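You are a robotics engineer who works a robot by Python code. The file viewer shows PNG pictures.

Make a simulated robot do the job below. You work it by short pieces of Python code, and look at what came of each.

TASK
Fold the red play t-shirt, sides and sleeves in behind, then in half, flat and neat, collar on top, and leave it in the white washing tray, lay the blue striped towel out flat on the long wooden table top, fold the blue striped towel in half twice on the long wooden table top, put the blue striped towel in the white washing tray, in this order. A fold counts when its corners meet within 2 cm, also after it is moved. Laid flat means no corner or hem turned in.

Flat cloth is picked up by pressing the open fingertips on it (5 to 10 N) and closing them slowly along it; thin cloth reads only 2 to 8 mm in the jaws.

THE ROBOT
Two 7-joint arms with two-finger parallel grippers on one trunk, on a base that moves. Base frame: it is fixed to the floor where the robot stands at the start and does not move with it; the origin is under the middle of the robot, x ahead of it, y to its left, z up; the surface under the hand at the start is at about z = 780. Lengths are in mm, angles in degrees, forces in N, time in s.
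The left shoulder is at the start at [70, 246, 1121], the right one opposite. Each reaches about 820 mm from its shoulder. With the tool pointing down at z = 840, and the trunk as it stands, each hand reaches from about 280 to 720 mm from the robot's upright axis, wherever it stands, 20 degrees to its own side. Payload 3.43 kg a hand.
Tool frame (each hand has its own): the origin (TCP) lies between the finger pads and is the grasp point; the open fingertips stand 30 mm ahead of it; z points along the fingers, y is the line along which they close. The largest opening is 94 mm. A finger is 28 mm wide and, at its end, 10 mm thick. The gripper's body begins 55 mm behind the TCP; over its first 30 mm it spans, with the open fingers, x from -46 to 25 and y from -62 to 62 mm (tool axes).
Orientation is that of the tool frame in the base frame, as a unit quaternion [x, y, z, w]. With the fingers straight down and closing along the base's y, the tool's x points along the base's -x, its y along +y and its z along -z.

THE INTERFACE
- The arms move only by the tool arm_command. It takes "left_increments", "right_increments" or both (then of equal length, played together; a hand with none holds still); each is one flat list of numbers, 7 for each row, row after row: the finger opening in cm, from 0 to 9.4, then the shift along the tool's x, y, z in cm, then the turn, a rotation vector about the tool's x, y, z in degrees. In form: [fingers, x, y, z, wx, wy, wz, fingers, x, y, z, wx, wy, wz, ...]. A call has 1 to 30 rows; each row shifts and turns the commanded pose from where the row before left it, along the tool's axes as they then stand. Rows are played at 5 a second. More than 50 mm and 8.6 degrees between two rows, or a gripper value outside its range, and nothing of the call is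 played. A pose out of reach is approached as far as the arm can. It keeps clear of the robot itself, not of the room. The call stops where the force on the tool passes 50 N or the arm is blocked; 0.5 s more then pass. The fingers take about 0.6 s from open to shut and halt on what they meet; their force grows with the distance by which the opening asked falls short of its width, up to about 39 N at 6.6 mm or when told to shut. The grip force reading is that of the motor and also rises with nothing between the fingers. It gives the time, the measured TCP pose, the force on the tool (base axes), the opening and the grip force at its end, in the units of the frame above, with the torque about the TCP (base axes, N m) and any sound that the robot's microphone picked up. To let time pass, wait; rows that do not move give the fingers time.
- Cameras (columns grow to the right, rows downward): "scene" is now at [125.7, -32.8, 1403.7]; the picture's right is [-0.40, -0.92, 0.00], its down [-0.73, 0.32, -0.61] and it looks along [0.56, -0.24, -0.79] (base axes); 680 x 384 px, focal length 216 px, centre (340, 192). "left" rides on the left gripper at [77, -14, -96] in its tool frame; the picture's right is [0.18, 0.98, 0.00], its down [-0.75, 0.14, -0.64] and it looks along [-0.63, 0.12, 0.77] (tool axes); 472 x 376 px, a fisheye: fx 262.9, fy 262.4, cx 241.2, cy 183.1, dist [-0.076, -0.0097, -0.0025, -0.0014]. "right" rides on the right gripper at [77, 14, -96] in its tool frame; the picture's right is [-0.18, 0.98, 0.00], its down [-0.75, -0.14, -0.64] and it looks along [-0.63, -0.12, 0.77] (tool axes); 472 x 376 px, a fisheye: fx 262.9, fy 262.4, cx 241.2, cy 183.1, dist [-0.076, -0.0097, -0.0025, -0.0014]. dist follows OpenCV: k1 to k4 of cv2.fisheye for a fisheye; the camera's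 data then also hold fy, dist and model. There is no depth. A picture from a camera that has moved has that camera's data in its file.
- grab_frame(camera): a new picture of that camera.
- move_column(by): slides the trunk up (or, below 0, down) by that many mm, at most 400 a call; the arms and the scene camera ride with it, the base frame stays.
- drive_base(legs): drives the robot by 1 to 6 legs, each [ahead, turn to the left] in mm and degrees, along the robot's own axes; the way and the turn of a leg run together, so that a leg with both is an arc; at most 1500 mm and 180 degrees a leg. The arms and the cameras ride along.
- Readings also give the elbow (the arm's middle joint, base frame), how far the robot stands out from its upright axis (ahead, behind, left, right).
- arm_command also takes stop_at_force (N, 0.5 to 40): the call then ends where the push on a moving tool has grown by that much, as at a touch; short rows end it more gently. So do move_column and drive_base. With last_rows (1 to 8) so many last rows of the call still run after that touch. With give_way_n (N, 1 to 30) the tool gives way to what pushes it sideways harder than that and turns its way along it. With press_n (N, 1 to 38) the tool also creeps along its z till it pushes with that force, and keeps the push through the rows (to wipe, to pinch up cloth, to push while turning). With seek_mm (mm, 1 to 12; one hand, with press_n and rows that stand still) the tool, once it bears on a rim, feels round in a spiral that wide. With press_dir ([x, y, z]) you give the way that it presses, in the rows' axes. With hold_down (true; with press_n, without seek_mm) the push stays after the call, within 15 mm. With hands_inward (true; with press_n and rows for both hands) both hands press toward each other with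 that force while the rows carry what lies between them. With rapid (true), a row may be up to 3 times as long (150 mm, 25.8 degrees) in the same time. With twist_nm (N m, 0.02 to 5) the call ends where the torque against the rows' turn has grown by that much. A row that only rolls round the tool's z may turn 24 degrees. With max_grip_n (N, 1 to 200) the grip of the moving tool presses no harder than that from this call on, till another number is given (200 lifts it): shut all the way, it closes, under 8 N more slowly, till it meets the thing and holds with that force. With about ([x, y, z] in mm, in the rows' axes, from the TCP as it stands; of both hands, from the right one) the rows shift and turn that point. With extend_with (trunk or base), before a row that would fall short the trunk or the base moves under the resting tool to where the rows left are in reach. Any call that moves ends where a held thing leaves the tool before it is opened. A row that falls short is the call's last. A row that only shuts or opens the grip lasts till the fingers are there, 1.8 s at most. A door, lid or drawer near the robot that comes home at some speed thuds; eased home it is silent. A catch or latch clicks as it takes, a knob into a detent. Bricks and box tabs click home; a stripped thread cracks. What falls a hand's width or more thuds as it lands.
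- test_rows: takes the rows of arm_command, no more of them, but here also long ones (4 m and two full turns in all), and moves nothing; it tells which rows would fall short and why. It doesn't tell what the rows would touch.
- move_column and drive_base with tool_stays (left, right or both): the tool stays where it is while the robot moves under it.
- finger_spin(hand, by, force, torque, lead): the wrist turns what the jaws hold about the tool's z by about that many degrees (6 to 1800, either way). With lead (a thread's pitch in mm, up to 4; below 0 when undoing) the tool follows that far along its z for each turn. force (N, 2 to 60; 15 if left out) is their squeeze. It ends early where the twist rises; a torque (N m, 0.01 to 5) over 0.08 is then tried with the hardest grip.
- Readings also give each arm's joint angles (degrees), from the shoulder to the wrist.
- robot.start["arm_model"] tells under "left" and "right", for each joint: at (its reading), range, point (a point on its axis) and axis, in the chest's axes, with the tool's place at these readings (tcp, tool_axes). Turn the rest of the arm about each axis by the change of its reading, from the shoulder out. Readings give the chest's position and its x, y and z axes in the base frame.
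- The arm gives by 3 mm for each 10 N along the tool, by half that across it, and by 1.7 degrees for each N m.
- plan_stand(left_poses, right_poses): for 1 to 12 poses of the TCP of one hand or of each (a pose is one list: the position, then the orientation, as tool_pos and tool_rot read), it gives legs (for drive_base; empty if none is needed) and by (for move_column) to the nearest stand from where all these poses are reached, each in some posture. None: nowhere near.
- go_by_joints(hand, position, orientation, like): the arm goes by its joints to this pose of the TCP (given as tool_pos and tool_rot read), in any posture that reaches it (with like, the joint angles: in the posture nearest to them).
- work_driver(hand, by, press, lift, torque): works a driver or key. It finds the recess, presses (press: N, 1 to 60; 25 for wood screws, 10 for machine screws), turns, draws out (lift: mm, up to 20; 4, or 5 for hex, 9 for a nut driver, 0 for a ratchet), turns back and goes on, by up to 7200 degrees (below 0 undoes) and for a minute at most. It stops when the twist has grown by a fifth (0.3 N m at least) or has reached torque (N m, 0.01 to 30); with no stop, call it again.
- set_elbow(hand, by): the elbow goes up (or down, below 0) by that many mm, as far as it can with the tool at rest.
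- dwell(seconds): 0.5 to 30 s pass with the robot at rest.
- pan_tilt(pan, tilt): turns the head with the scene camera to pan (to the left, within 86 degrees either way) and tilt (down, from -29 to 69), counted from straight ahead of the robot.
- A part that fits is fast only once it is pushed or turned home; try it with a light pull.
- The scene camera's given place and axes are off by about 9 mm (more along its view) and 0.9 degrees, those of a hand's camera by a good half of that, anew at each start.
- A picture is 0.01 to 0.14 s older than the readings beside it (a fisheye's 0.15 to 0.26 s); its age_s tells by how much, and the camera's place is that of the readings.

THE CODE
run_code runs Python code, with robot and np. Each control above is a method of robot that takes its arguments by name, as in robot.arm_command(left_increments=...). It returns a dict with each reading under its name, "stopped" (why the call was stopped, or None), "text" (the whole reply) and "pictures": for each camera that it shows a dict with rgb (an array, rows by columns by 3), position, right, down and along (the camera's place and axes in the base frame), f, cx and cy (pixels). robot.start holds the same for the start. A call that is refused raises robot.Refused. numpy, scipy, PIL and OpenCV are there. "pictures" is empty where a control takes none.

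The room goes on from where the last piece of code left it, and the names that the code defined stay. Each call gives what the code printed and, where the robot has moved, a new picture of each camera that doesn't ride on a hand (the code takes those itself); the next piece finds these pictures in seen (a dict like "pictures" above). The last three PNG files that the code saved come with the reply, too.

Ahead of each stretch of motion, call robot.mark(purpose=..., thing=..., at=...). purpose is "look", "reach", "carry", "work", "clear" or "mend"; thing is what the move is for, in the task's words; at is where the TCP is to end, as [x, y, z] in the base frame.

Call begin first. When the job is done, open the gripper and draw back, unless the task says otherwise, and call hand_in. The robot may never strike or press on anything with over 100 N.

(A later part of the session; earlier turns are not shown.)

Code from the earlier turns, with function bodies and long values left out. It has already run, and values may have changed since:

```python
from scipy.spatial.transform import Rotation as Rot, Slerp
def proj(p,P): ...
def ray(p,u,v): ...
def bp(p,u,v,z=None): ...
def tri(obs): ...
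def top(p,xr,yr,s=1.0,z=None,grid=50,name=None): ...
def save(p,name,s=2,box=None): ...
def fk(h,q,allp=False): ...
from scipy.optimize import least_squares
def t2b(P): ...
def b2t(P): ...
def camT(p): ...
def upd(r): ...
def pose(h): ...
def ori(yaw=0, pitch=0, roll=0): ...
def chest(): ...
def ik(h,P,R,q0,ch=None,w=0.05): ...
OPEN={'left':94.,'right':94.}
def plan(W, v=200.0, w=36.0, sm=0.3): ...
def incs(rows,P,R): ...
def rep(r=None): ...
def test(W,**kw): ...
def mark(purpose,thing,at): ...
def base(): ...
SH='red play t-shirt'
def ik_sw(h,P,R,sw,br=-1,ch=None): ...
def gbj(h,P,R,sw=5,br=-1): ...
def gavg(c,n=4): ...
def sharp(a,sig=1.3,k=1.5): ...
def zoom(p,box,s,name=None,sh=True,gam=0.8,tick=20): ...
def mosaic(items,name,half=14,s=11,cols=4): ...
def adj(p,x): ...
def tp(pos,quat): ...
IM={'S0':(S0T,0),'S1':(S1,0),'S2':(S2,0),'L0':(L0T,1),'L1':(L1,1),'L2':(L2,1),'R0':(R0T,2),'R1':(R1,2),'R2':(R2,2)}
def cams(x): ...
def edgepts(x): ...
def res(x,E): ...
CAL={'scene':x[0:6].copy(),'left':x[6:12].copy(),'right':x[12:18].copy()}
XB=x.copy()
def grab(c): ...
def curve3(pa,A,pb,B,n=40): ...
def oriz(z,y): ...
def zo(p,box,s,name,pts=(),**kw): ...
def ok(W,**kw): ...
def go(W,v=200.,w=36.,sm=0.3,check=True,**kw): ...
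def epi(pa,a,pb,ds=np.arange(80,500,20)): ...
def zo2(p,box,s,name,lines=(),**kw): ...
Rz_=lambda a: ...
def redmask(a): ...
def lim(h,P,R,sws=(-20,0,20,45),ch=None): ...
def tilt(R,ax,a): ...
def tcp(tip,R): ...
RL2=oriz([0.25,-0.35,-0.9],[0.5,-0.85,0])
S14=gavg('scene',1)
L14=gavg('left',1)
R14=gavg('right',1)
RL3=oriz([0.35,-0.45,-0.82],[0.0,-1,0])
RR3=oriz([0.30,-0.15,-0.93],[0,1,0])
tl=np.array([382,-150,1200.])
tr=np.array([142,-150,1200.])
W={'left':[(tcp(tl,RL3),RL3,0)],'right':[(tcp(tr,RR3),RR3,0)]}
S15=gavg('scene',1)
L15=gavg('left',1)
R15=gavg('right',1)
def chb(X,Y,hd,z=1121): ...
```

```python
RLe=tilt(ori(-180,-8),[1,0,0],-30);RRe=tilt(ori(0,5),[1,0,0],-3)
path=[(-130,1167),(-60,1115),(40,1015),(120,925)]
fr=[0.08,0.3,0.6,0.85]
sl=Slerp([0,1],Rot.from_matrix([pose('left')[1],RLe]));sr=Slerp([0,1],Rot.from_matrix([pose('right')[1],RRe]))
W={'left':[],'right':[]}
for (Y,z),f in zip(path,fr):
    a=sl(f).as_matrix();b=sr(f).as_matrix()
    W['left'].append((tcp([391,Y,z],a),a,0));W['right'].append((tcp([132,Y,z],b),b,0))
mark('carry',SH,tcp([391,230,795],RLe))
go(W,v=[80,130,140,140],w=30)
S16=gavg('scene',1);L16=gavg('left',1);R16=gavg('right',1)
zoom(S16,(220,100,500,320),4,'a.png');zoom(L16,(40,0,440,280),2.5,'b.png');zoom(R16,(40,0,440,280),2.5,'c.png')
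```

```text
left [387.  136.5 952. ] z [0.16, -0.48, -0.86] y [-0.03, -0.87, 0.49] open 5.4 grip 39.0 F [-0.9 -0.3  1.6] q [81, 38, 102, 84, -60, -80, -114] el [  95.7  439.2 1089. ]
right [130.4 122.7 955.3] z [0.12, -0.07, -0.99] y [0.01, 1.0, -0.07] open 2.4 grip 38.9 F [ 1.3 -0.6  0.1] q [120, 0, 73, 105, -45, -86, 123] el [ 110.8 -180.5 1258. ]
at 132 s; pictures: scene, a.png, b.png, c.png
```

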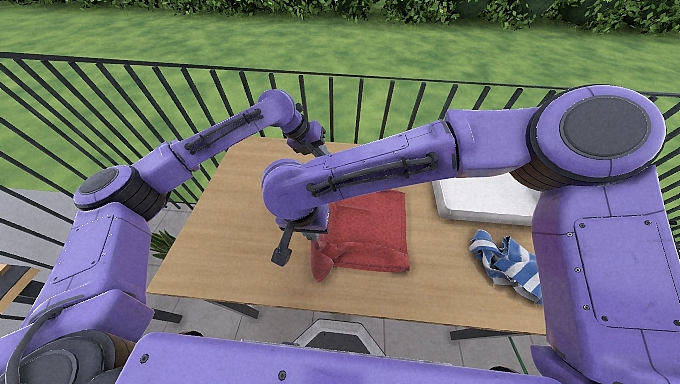

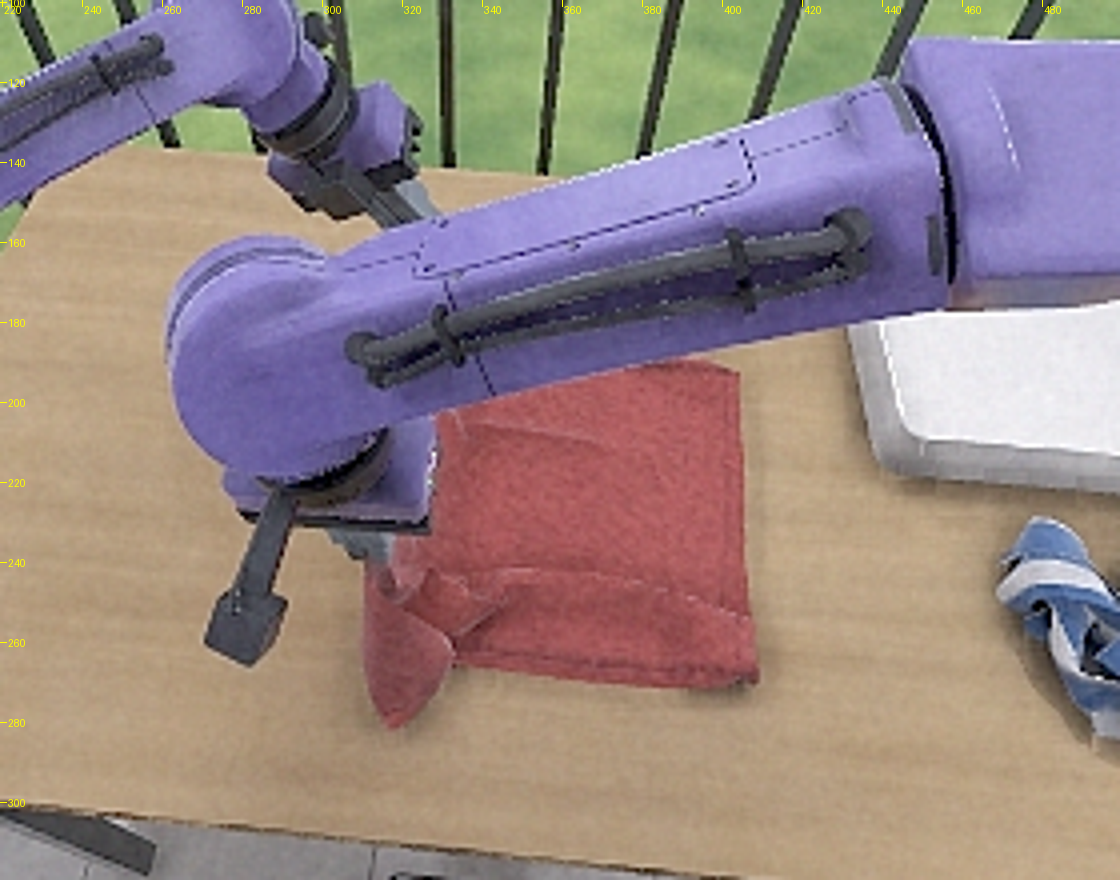

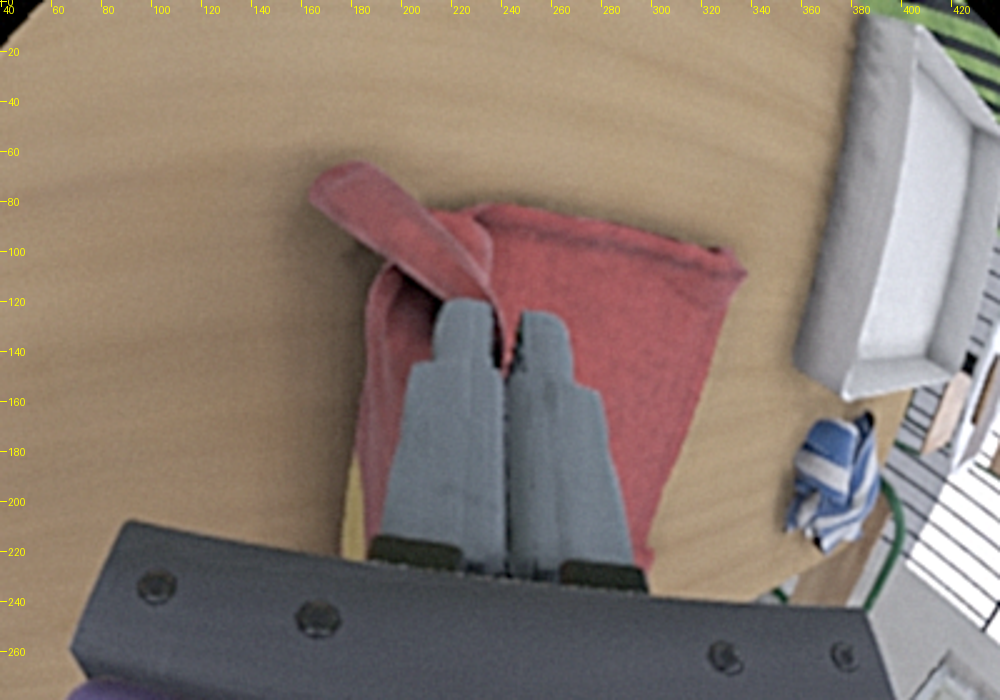

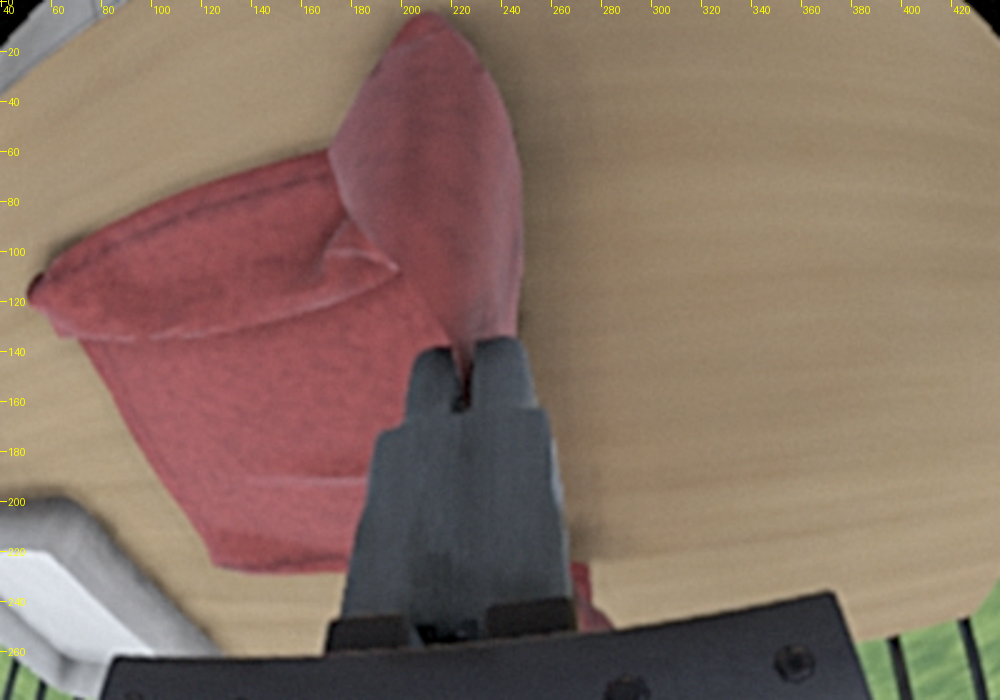

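```python
top(S16,(0,500),(-250,300),2,grid=50,name='a.png')
print('hem',bp(S16,404,193,785),bp(S16,409,270,785), bp(L16,338,107,785),bp(R16,50,117,785))
print('near sleeve tip',tri([(S16,317,281),(R16,211,3)]))
for z in(830,810,790): print(bp(L16,170,68,z))
```

```text
hem [ 391.1 -152.4  785. ] [ 118.4 -145.5  785. ] [ 380.3 -161.2  785. ] [ 124.8 -162.9  785. ]
near sleeve tip (array([ 58.1, 107.9, 799.8]), [1.199210641087063, 1.199210641087086])
[420.8 135.1 830. ]
[418.5 129.  810. ]
[416.1 123.  790. ]
at 132 s; pictures: a.png
```

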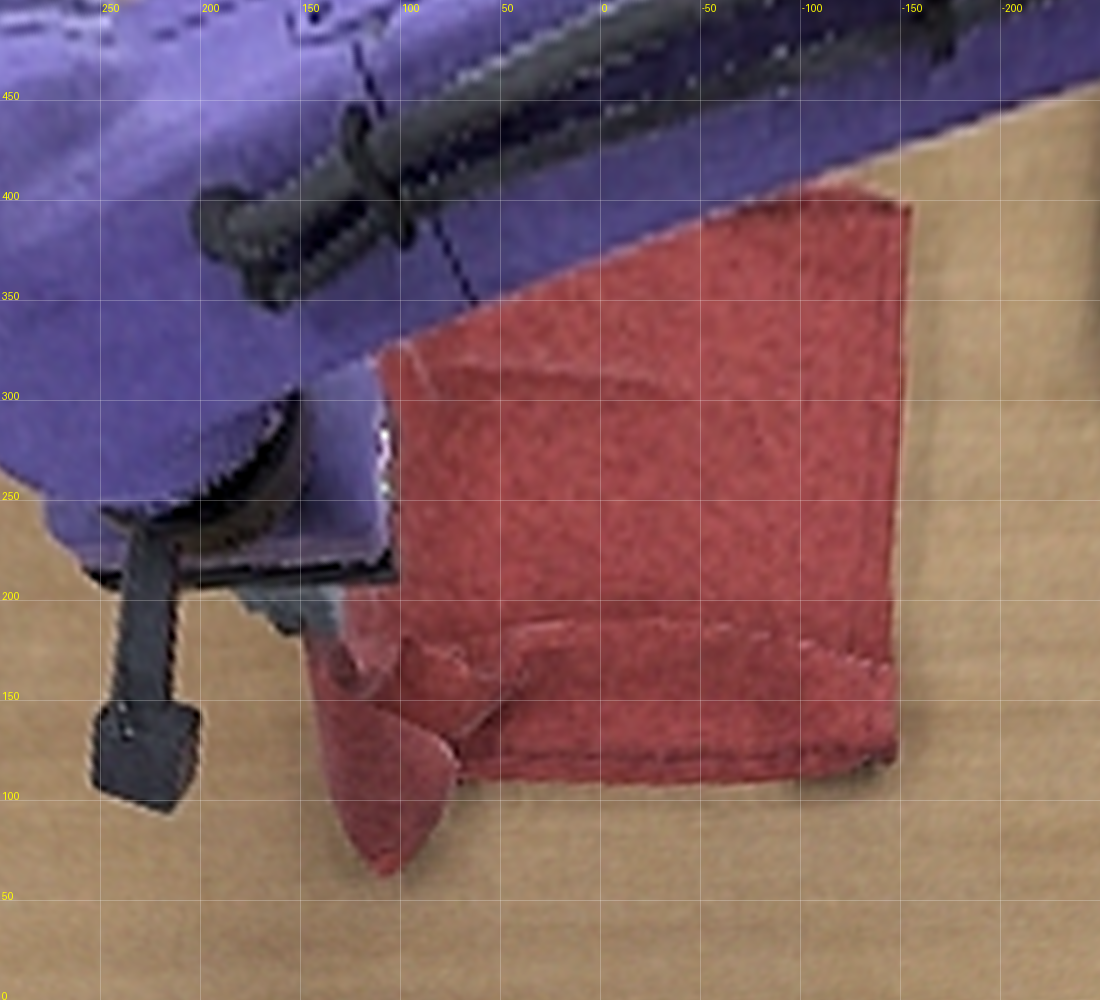

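```python
RLe=tilt(ori(-180,-18),[1,0,0],-30);RRe=tilt(ori(0,-6),[1,0,0],-2)
sl=Slerp([0,1],Rot.from_matrix([pose('left')[1],RLe]));sr=Slerp([0,1],Rot.from_matrix([pose('right')[1],RRe]))
W={'left':[],'right':[]}
for (Y,z),f in zip([(165,885),(210,835),(238,797)],[.6,1,1]):
    a=sl(f).as_matrix();b=sr(f).as_matrix()
    W['left'].append((tcp([393,Y,z],a),a,0));W['right'].append((tcp([130,Y,z],b),b,0))
go(W,v=[100,90,70],w=25)
S17=gavg('scene',1);L17=gavg('left',1);R17=gavg('right',1)
top(S17,(-50,560),(-250,350),1.8,grid=50,name='a.png');zoom(L17,(40,0,440,280),2.5,'b.png');zoom(R17,(40,0,440,280),2.5,'c.png')
```

```text
left [383.3 251.4 822.2] z [0.31, -0.48, -0.82] y [0.0, -0.87, 0.5] open 5.4 grip 39.3 F [-0.2  0.4  1.9] q [65, 53, 101, 87, -71, -57, -134] el [  33.5  496.  1044. ]
right [133.5 238.9 826.8] z [-0.1, -0.04, -0.99] y [-0.0, 1.0, -0.04] open 2.4 grip 38.7 F [ 0.3 -0.6  0.7] q [92, -23, 68, 66, -47, -87, 111] el [ 110.   -69.5 1122. ]
at 135 s; pictures: scene, a.png, b.png, c.png
```

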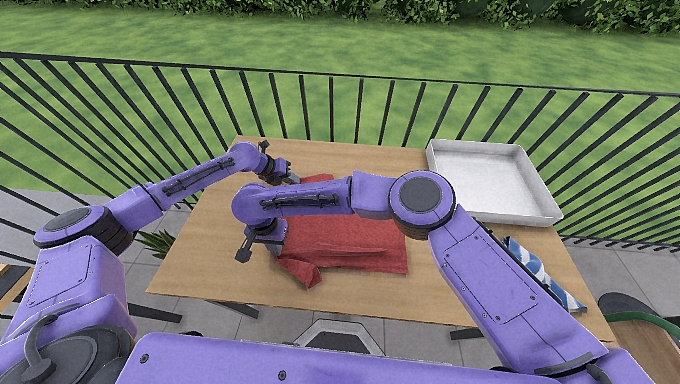

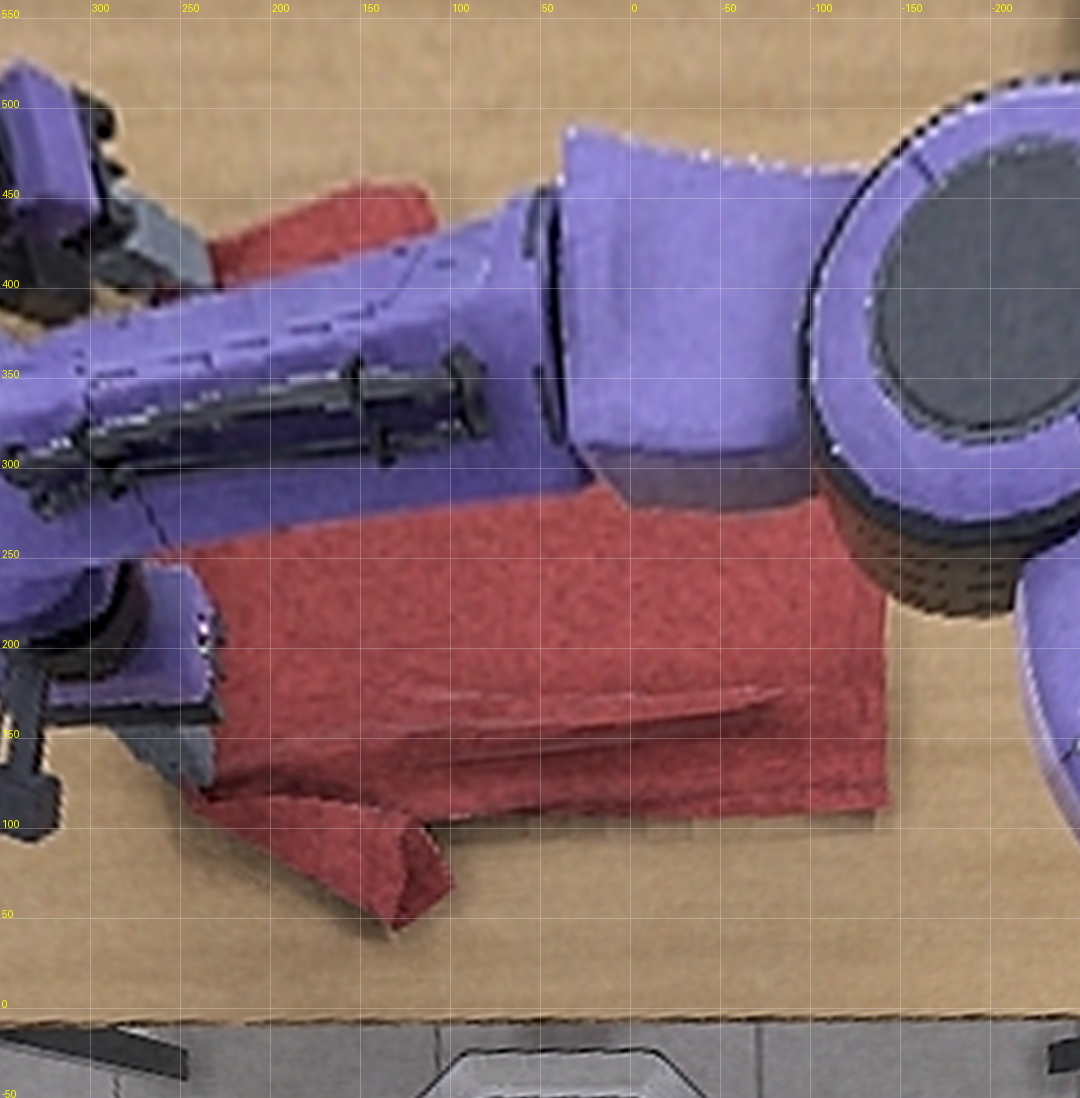

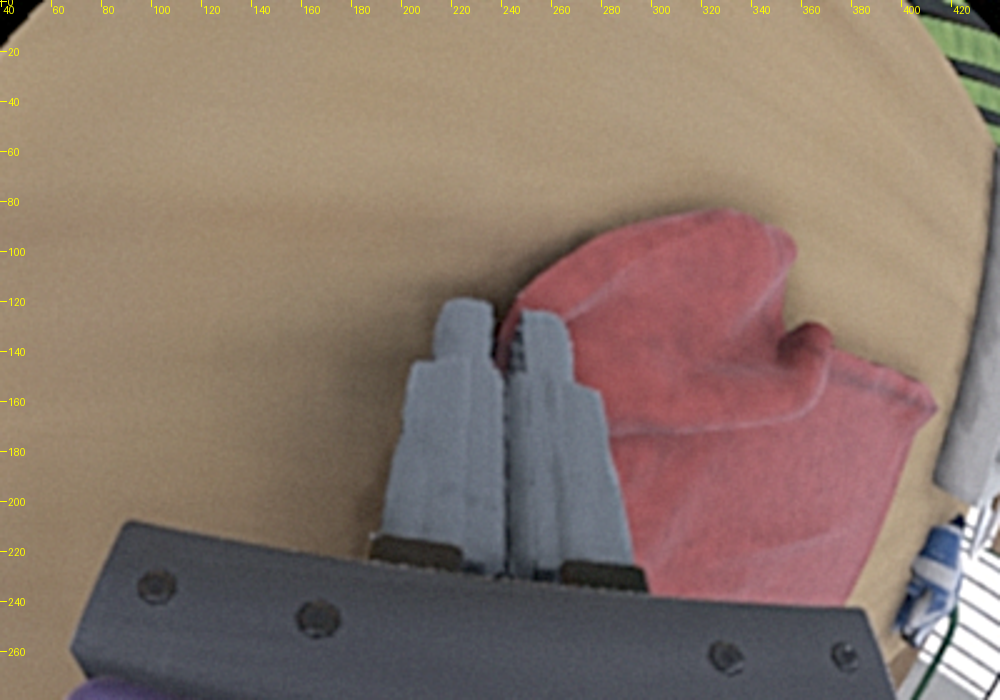

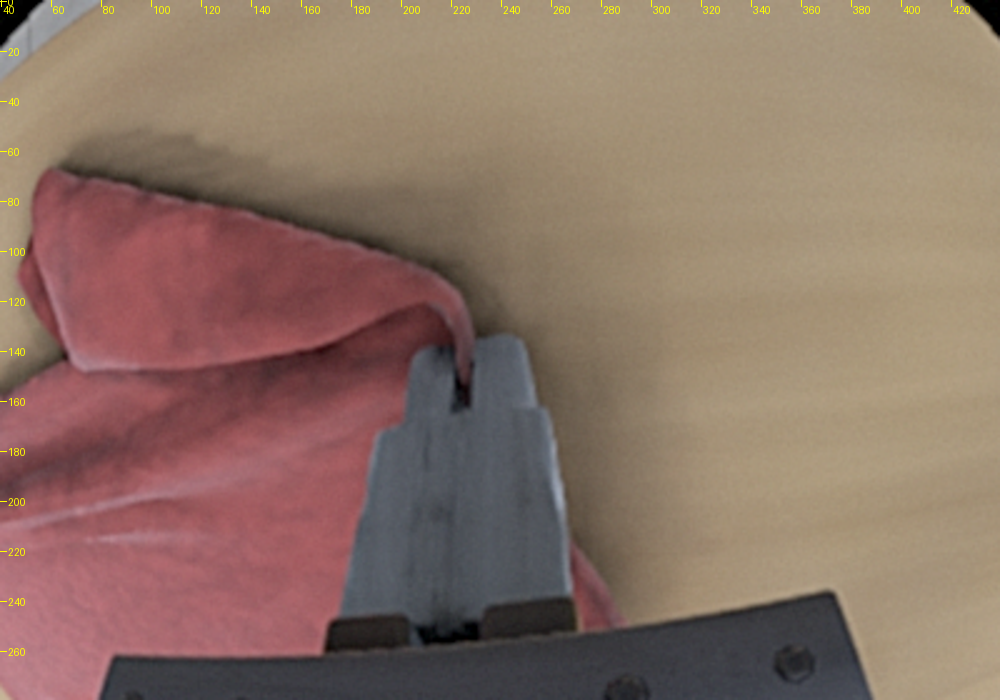

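```python
PL,RL=pose('left');PR,RR=pose('right')
mark('clear',SH,[370,340,960])
W={'left':[(PL+[0,0,-2],RL,22,0.5),(PL-45*RL[:,2]+[0,8,0],RL,26),([370,340,960],ori(-130,10),40)],
   'right':[(PR+[0,-1,-2],RR,22,0.5),(PR+[0,-2,50],RR,26),([110,-150,960],ori(40,5),40)]}
go(W,v=[100,100,220],w=38)
S18=gavg('scene',3);L18=gavg('left',2);R18=gavg('right',2)
top(S18,(-50,560),(-250,350),1.8,grid=50,name='a.png');zoom(L18,(40,0,440,280),2.5,'b.png');zoom(R18,(40,0,440,280),2.5,'c.png')
```

```text
TEST: right hand would fall short: row 16 (row 16: joint 4 at its end (1 is at the shoulder); short by 15.0 mm and 2.0 degrees; the last pose is in reach with the trunk moved by -50.0 mm; with extend_with the robot looks for a place from which the rows are in reach)
Traceback (most recent call last):
  File "code50", line 6, in <module>
    go(W,v=[100,100,220],w=38)
    ~~^^^^^^^^^^^^^^^^^^^^^^^^
  File "code15", line 19, in go
    if check and not ok(W,v=v,w=w,sm=sm): raise RuntimeError('not reachable')
                                          ^^^^^^^^^^^^^^^^^^^^^^^^^^^^^^^^^^^
RuntimeError: not reachable
at 135 s; pictures: scene
```

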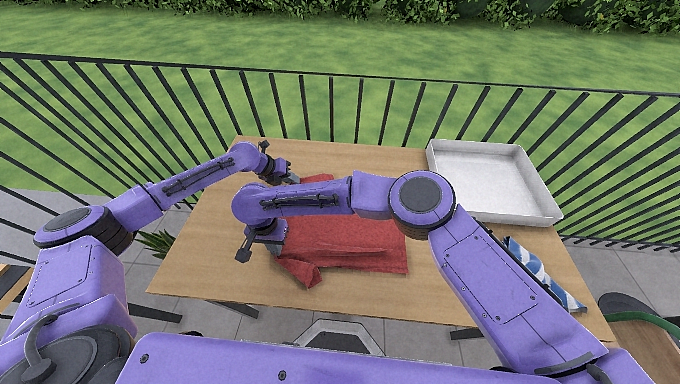

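```python
W['right'][2]=([175,-190,960],ori(50,5),40)
go(W,v=[100,100,220],w=38)
S18=gavg('scene',3);L18=gavg('left',2);R18=gavg('right',2)
top(S18,(-50,560),(-250,350),1.8,grid=50,name='a.png');zoom(L18,(40,0,440,280),2.5,'b.png');zoom(R18,(40,0,440,280),2.5,'c.png')
```

```text
left [369.9 340.2 959.5] z [-0.11, -0.13, -0.98] y [0.77, -0.64, 0.0] open 38.7 grip 0.1 F [-0.8 -0.2  0.1] q [94, 47, 88, 70, -40, -116, -67] el [  72.4  472.7 1134. ]
right [ 173.3 -190.1  960. ] z [0.06, 0.07, -1.0] y [-0.76, 0.65, 0.0] open 40.2 grip 0.0 F [-0.4  0.2  0.4] q [108, 72, 76, 133, -53, -101, 42] el [ -30.5 -477.6 1151. ]
at 144 s; pictures: scene, a.png, b.png, c.png
```

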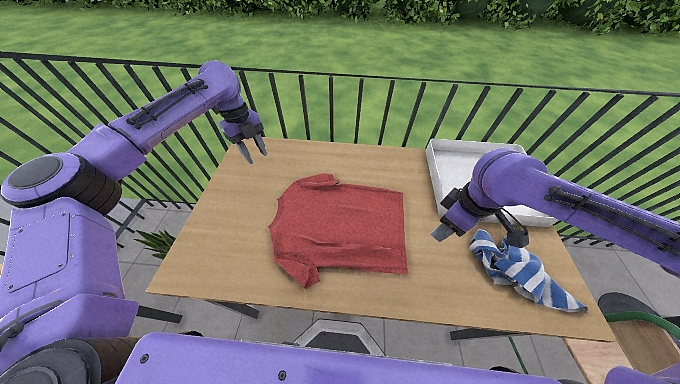

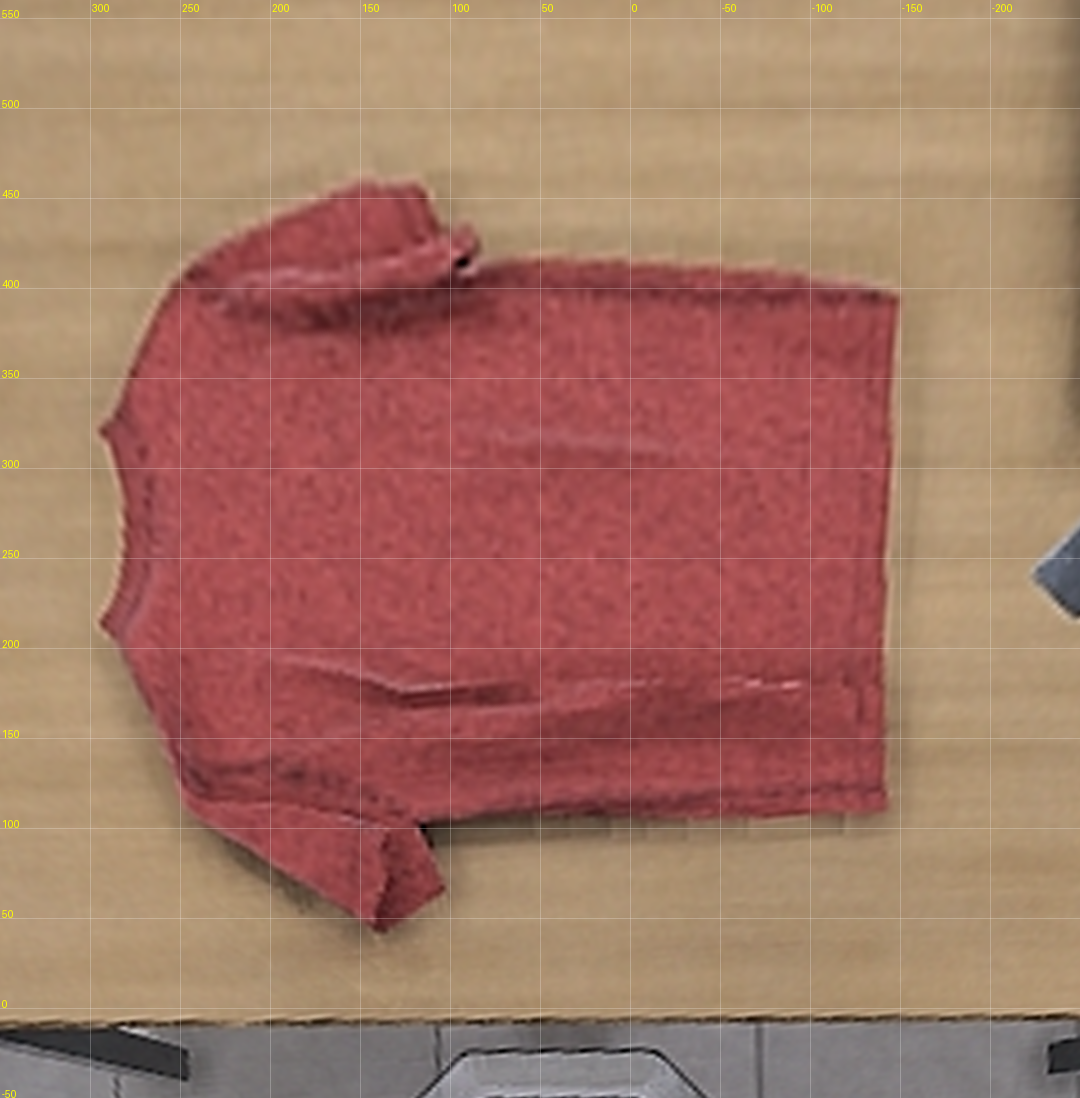

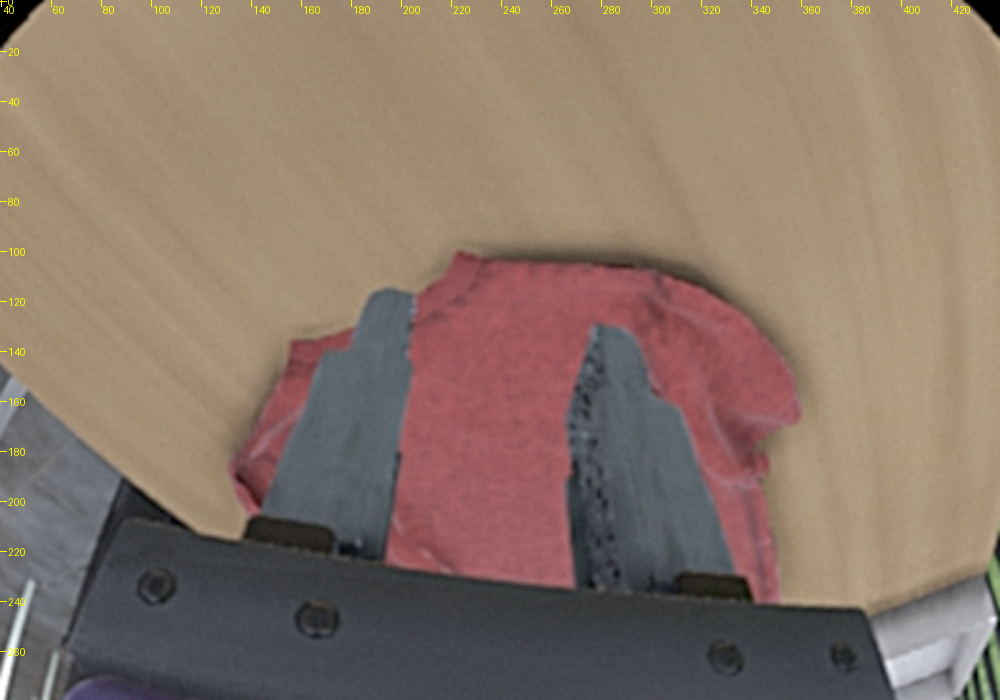

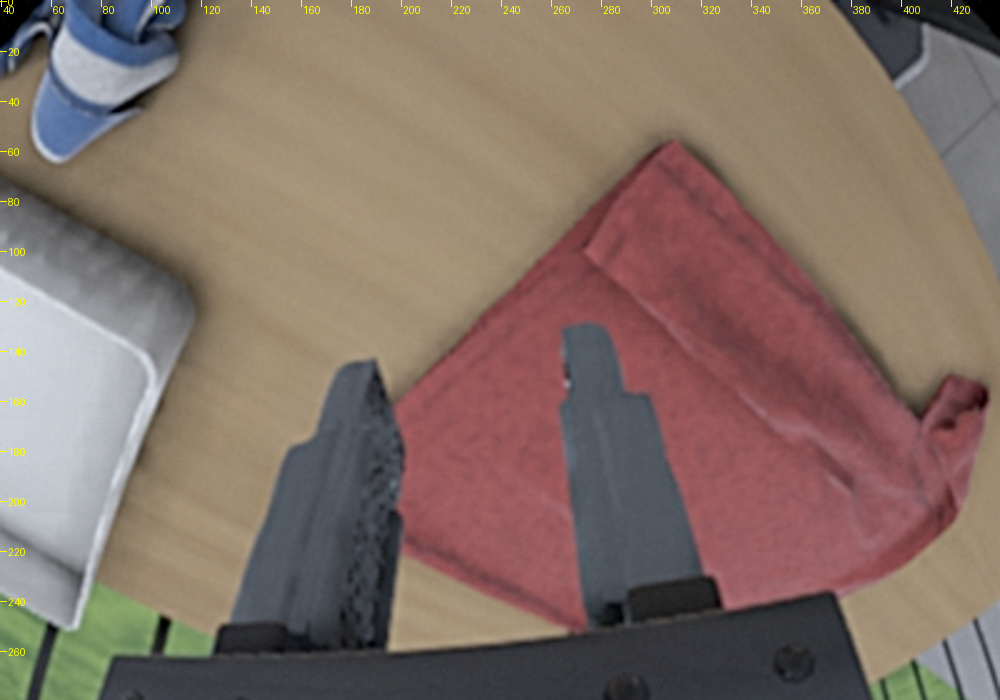

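```python
mark('reach',SH,[62,160,880])
r=upd(robot.drive_base(legs=[[-70,0]])); print(r['stopped'],base())
W={'left':[([70,175,890],ori(-125,0),36)],'right':[([125,-125,880],ori(90,0),36)]}
go(W,v=220,w=38)
S19=gavg('scene',2);L19=gavg('left',2);R19=gavg('right',2)
top(S19,(-20,300),(-200,330),2.2,grid=50,z=785,name='a.png');zoom(L19,(90,0,390,260),3.3,'b.png');zoom(R19,(90,0,390,260),3.3,'c.png')
```

```text
None (array([-284.1,   29.6]), 0.5999999999999979)
left [ 70.2 174.7 889.6] z [0.0, -0.0, -1.0] y [0.82, -0.58, 0.0] open 35.7 grip 0.0 F [-0.1  0.3  0.1] q [93, 53, 79, 133, -64, -100, -15] el [ -20.6  494.4 1125. ]
right [ 125.3 -125.3  879.7] z [-0.01, -0.0, -1.0] y [-1.0, -0.0, 0.01] open 37.2 grip 0.0 F [-0.4 -0.5  0.3] q [95, 53, 76, 122, -64, -96, 9] el [ -14. -424. 1131.]
at 148 s; pictures: scene, a.png, b.png, c.png
```

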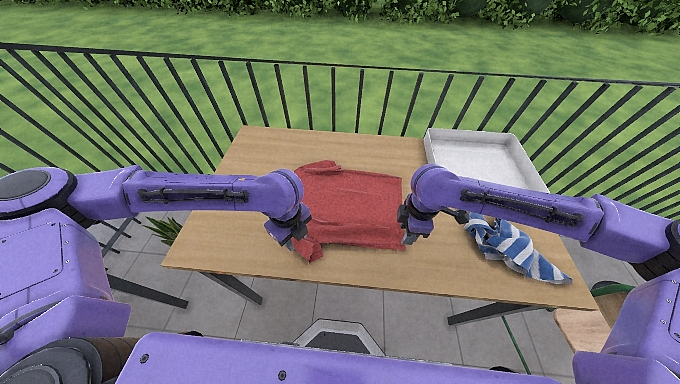

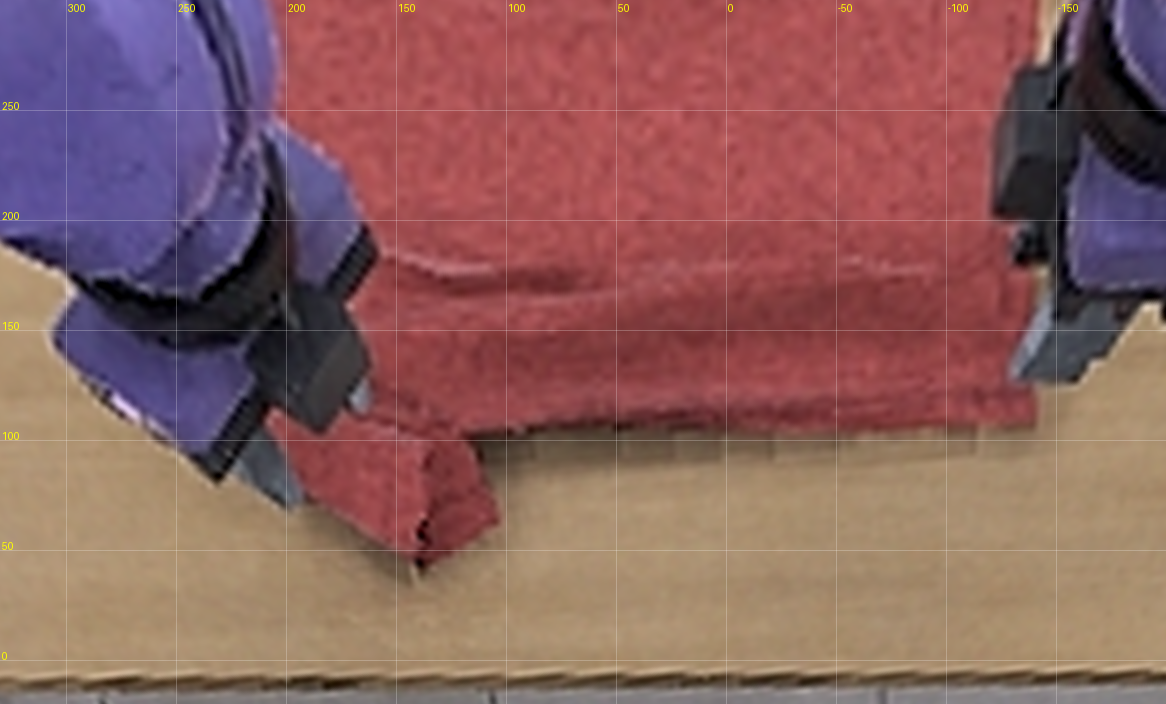

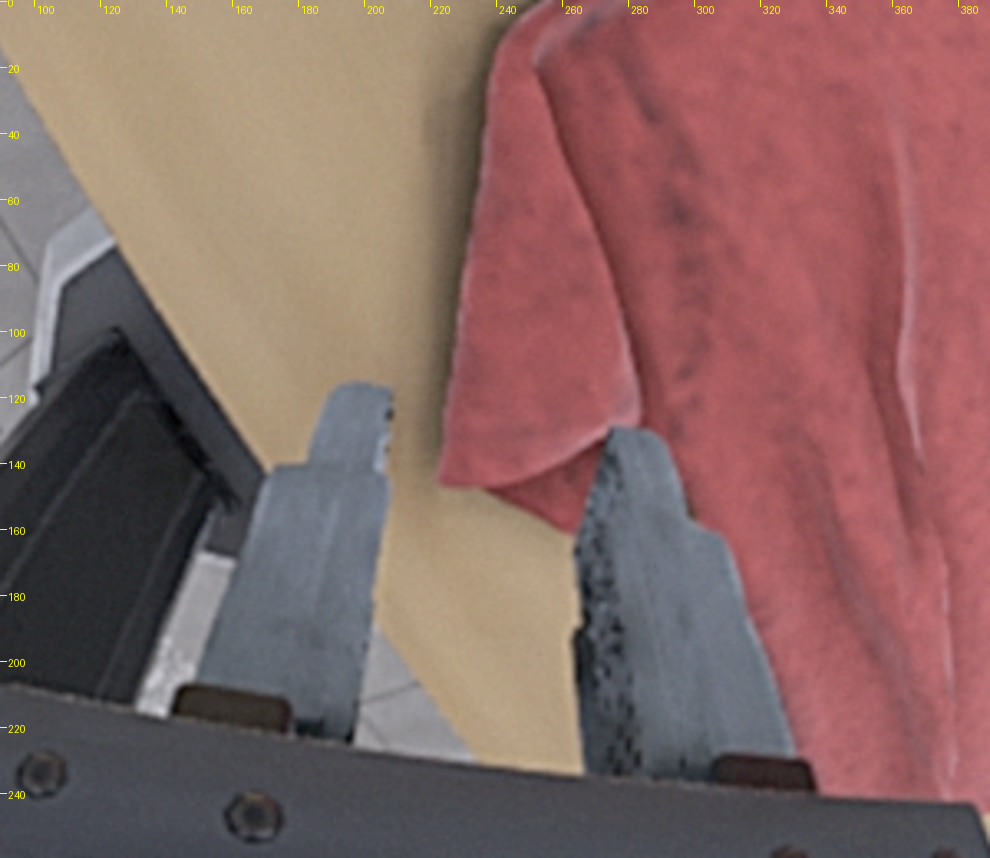

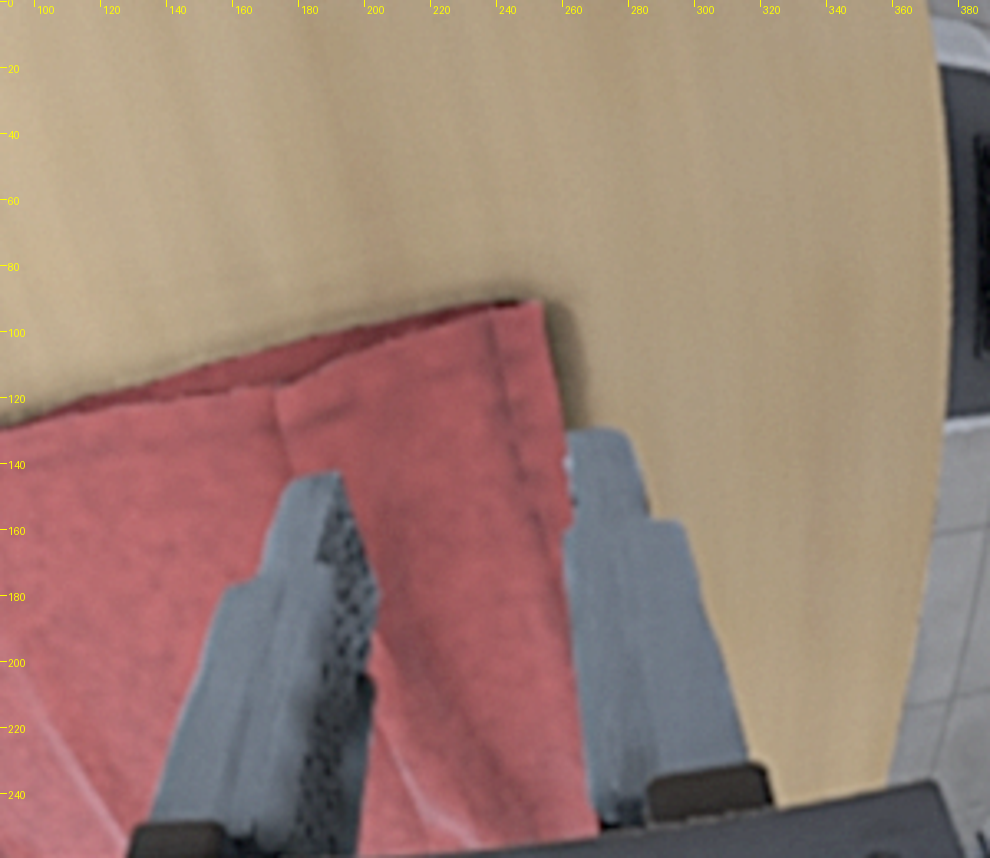

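```python
def tv(p,X,Y,z=785): return proj(p,np.array([X,Y,z]))
print('tip',tri([(L19,223,146),(S19,*tv(S19,42,139)),(S18,*tv(S18,43,140,780))]))
print('ridge',tri([(L19,283,125),(S19,*tv(S19,97,136)),(S18,*tv(S18,98,135,780))]))
print('low',tri([(L19,262,161),(S19,*tv(S19,63,104)),(S18,*tv(S18,67,103,780))]))
print('hem',tri([(R19,254,91),(S19,*tv(S19,106,-141)),(S18,*tv(S18,112,-143,780)),(R18,308,56)]))
for z in(780,790):
    print([bp(L19,u,v,z) for u,v in((223,146),(230,80),(240,15))]); print([bp(R19,u,v,z) for u,v in((254,91),(258,135),(270,245),(175,117))])
```

```text
tip (array([ 39.8, 138.1, 792.1]), [0.7680190175524586, 0.3223774916551725, 0.7010450481331669])
ridge (array([ 95.1, 134.7, 788.5]), [0.8336105276658445, 0.7758012694263259, 1.1205587727031185])
low (array([ 64. , 103.5, 784.3]), [1.1890145277240205, 0.9421158428312378, 2.1176034958974217])
hem (array([ 107.4, -140.5,  787.4]), [1.6499161281064534, 2.2067393156626744, 2.1865477176480987, 1.5355219557695983])
[array([ 35.3, 132.1, 780. ]), array([ 68.8, 188.2, 780. ]), array([ 99.6, 237.2, 780. ])]
[array([ 105.8, -137.2,  780. ]), array([108.5, -97.2, 780. ]), array([113.8,  56. , 780. ]), array([ 172.8, -127.8,  780. ])]
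[array([ 38.5, 137.5, 790. ]), array([ 70.4, 190.9, 790. ]), array([ 99.7, 237.5, 790. ])]
[array([ 105.9, -140.7,  790. ]), array([ 108.5, -102.8,  790. ]), array([113.5,  42.5, 790. ]), array([ 169.4, -131.8,  790. ])]
at 148 s; pictures: none, as the robot has not moved
```

```python
def rows_call(pl,**kw):
    a={h+'_increments':incs(pl[h],*pose(h)) for h in pl}
    r=upd(robot.arm_command(**a,**kw))
    for h in pl: OPEN[h]=pl[h][-1][2]
    return r
def press(hs,n,rows=5):
    r=rows_call({h:[(*pose(h),OPEN[h])]*rows for h in hs},press_n=n); rep(r); return r
def shut(sh,n,rows=7):
    # sh: {hand: shift of the TCP (table frame) while closing}
    pl={}
    for h,s in sh.items():
        P,R=pose(h); g=OPEN[h]
        pl[h]=[(P+np.array(s,float)*min(1,(i+1)/rows),R,max(0,g*(1-(i+1)/rows))) for i in range(rows+2)]
    r=rows_call(pl,**({'press_n':n} if n else {})); rep(r); return r
mark('reach',SH,[121,-120,810])
go({'right':[([121,-120,822],ori(90,0),36)]},v=120,quiet=True)
press(['right'],6)
R20=gavg('right',1); zoom(R20,(130,40,330,220),4.5,'c.png')
```

```text
left [ 70.4 174.9 889.6] z [0.0, 0.0, -1.0] y [0.82, -0.58, 0.0] open 35.7 grip 0.1 F [ 0.2  0.6 -0.1] q [93, 53, 79, 132, -64, -100, -15] el [ -20.6  494.4 1124. ]
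right [ 121.4 -119.6  813.5] z [0.0, 0.0, -1.0] y [-1.0, -0.0, -0.0] open 37.2 grip 0.1 F [ 0.6 -0.9  2.1] q [87, 50, 73, 120, -76, -88, 8] el [  -5.4 -415.  1101. ]
at 151 s; pictures: scene, c.png
```

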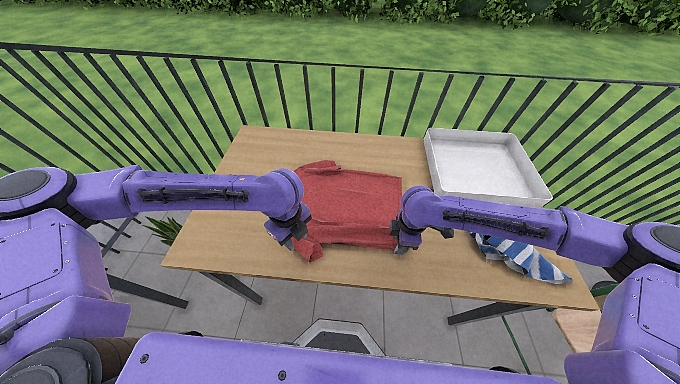

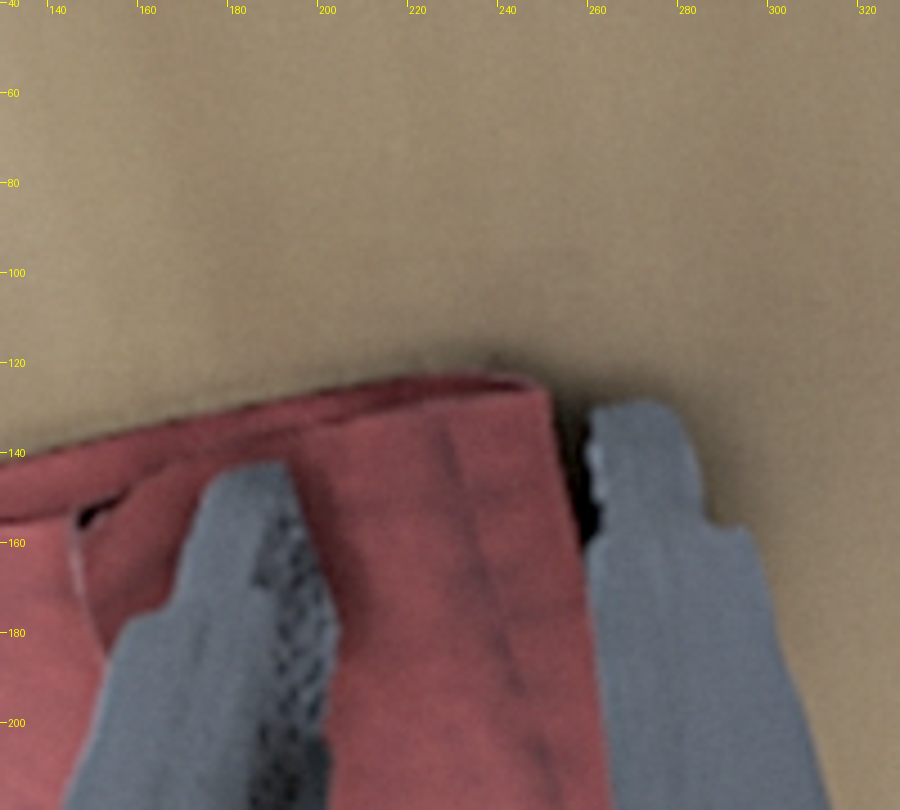

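```python
press(['right'],6,rows=6)
shut({'right':[4,0,0]},6)
R20=gavg('right',1); zoom(R20,(130,40,330,220),4.5,'c.png')
```

```text
left [ 70.  174.9 889.7] z [0.0, 0.0, -1.0] y [0.82, -0.58, 0.0] open 35.7 grip 0.1 F [ 0.1  0.6 -0.2] q [93, 53, 79, 132, -64, -100, -15] el [ -20.6  494.4 1124. ]
right [ 121.5 -119.4  812.8] z [0.01, 0.0, -1.0] y [-1.0, -0.0, -0.01] open 36.9 grip 0.1 F [ 0.2 -1.6  5.6] q [87, 50, 72, 120, -76, -88, 8] el [  -5.4 -415.  1101. ]
left [ 69.9 175.  889.8] z [0.0, -0.0, -1.0] y [0.82, -0.58, 0.0] open 35.7 grip 0.0 F [0.1 0.4 0.1] q [93, 53, 79, 132, -64, -100, -15] el [ -20.9  495.4 1124. ]
right [ 125.  -119.4  812.8] z [0.0, 0.0, -1.0] y [-1.0, 0.0, -0.0] open 3.3 grip 38.5 F [-1.2  0.1  5.8] q [87, 50, 72, 119, -76, -88, 7] el [  -4.7 -413.8 1101. ]
at 161 s; pictures: scene, c.png
```

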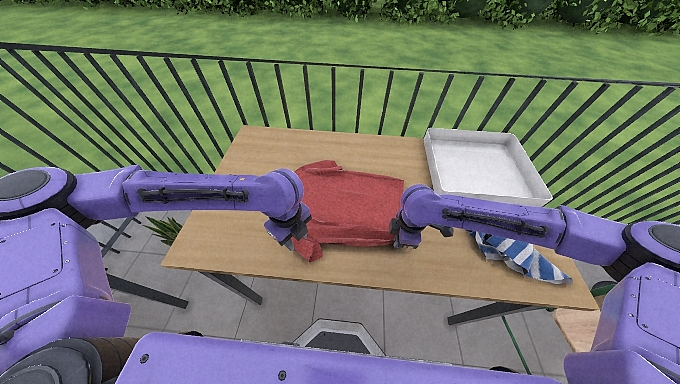

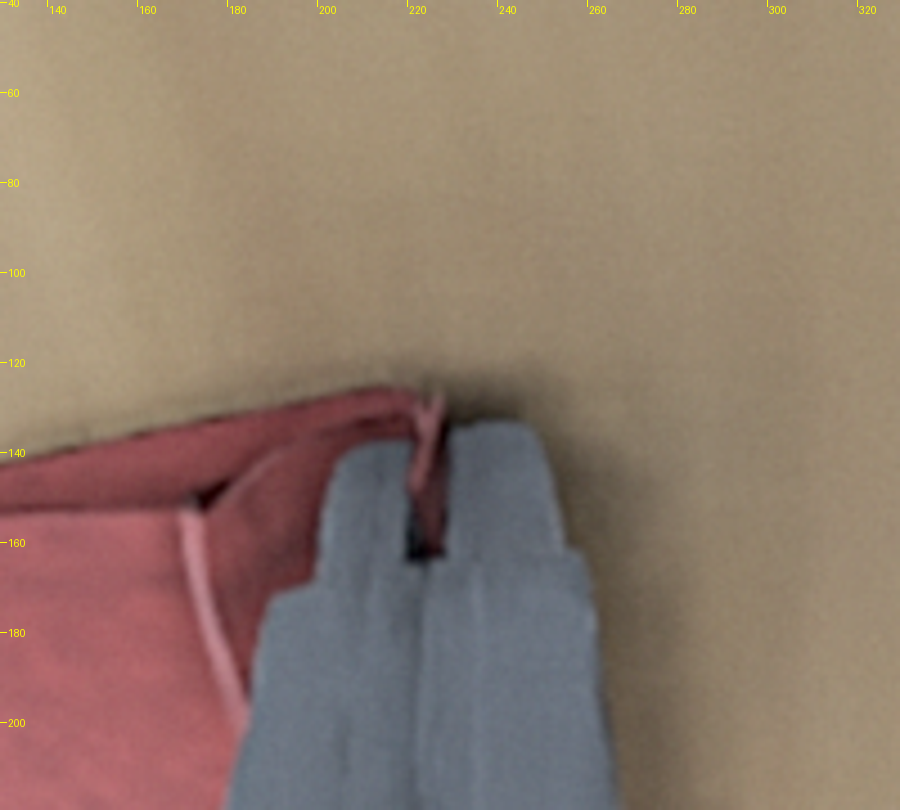

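```python
_res=res
def res2(x,E): return np.r_[_res(x,E),(x[22]-780)/0.1]
s=least_squares(res2,XB,args=(E_,) if False else ([(k,e,np.array([IM[k][0]['right'],IM[k][0]['down'],IM[k][0]['along']])@ray(IM[k][0],*uv)) for k,e,uv in edgepts(XB)],),loss='soft_l1')
print(np.round(s.x,2).tolist()); XB2=s.x
CAL_old=dict(CAL); CAL={'scene':XB2[0:6].copy(),'left':XB2[6:12].copy(),'right':XB2[12:18].copy()}
S21=gavg('scene',3);L21=gavg('left',2)
top(S21,(-20,480),(-200,330),2,grid=50,z=784,name='a.png');top(L21,(0,300),(0,300),3,grid=25,z=786,name='b.png')
```

```text
[3.45, -2.3, -3.29, 0.4, 0.35, -0.66, 0.43, 1.74, -0.6, -0.17, 0.71, -0.16, 3.57, -4.91, -2.03, 0.36, 0.92, -0.06, -4.39, 643.34, -634.39, 564.04, 779.99, 0.29, 13.45, 29.02]
at 161 s; pictures: a.png, b.png
```

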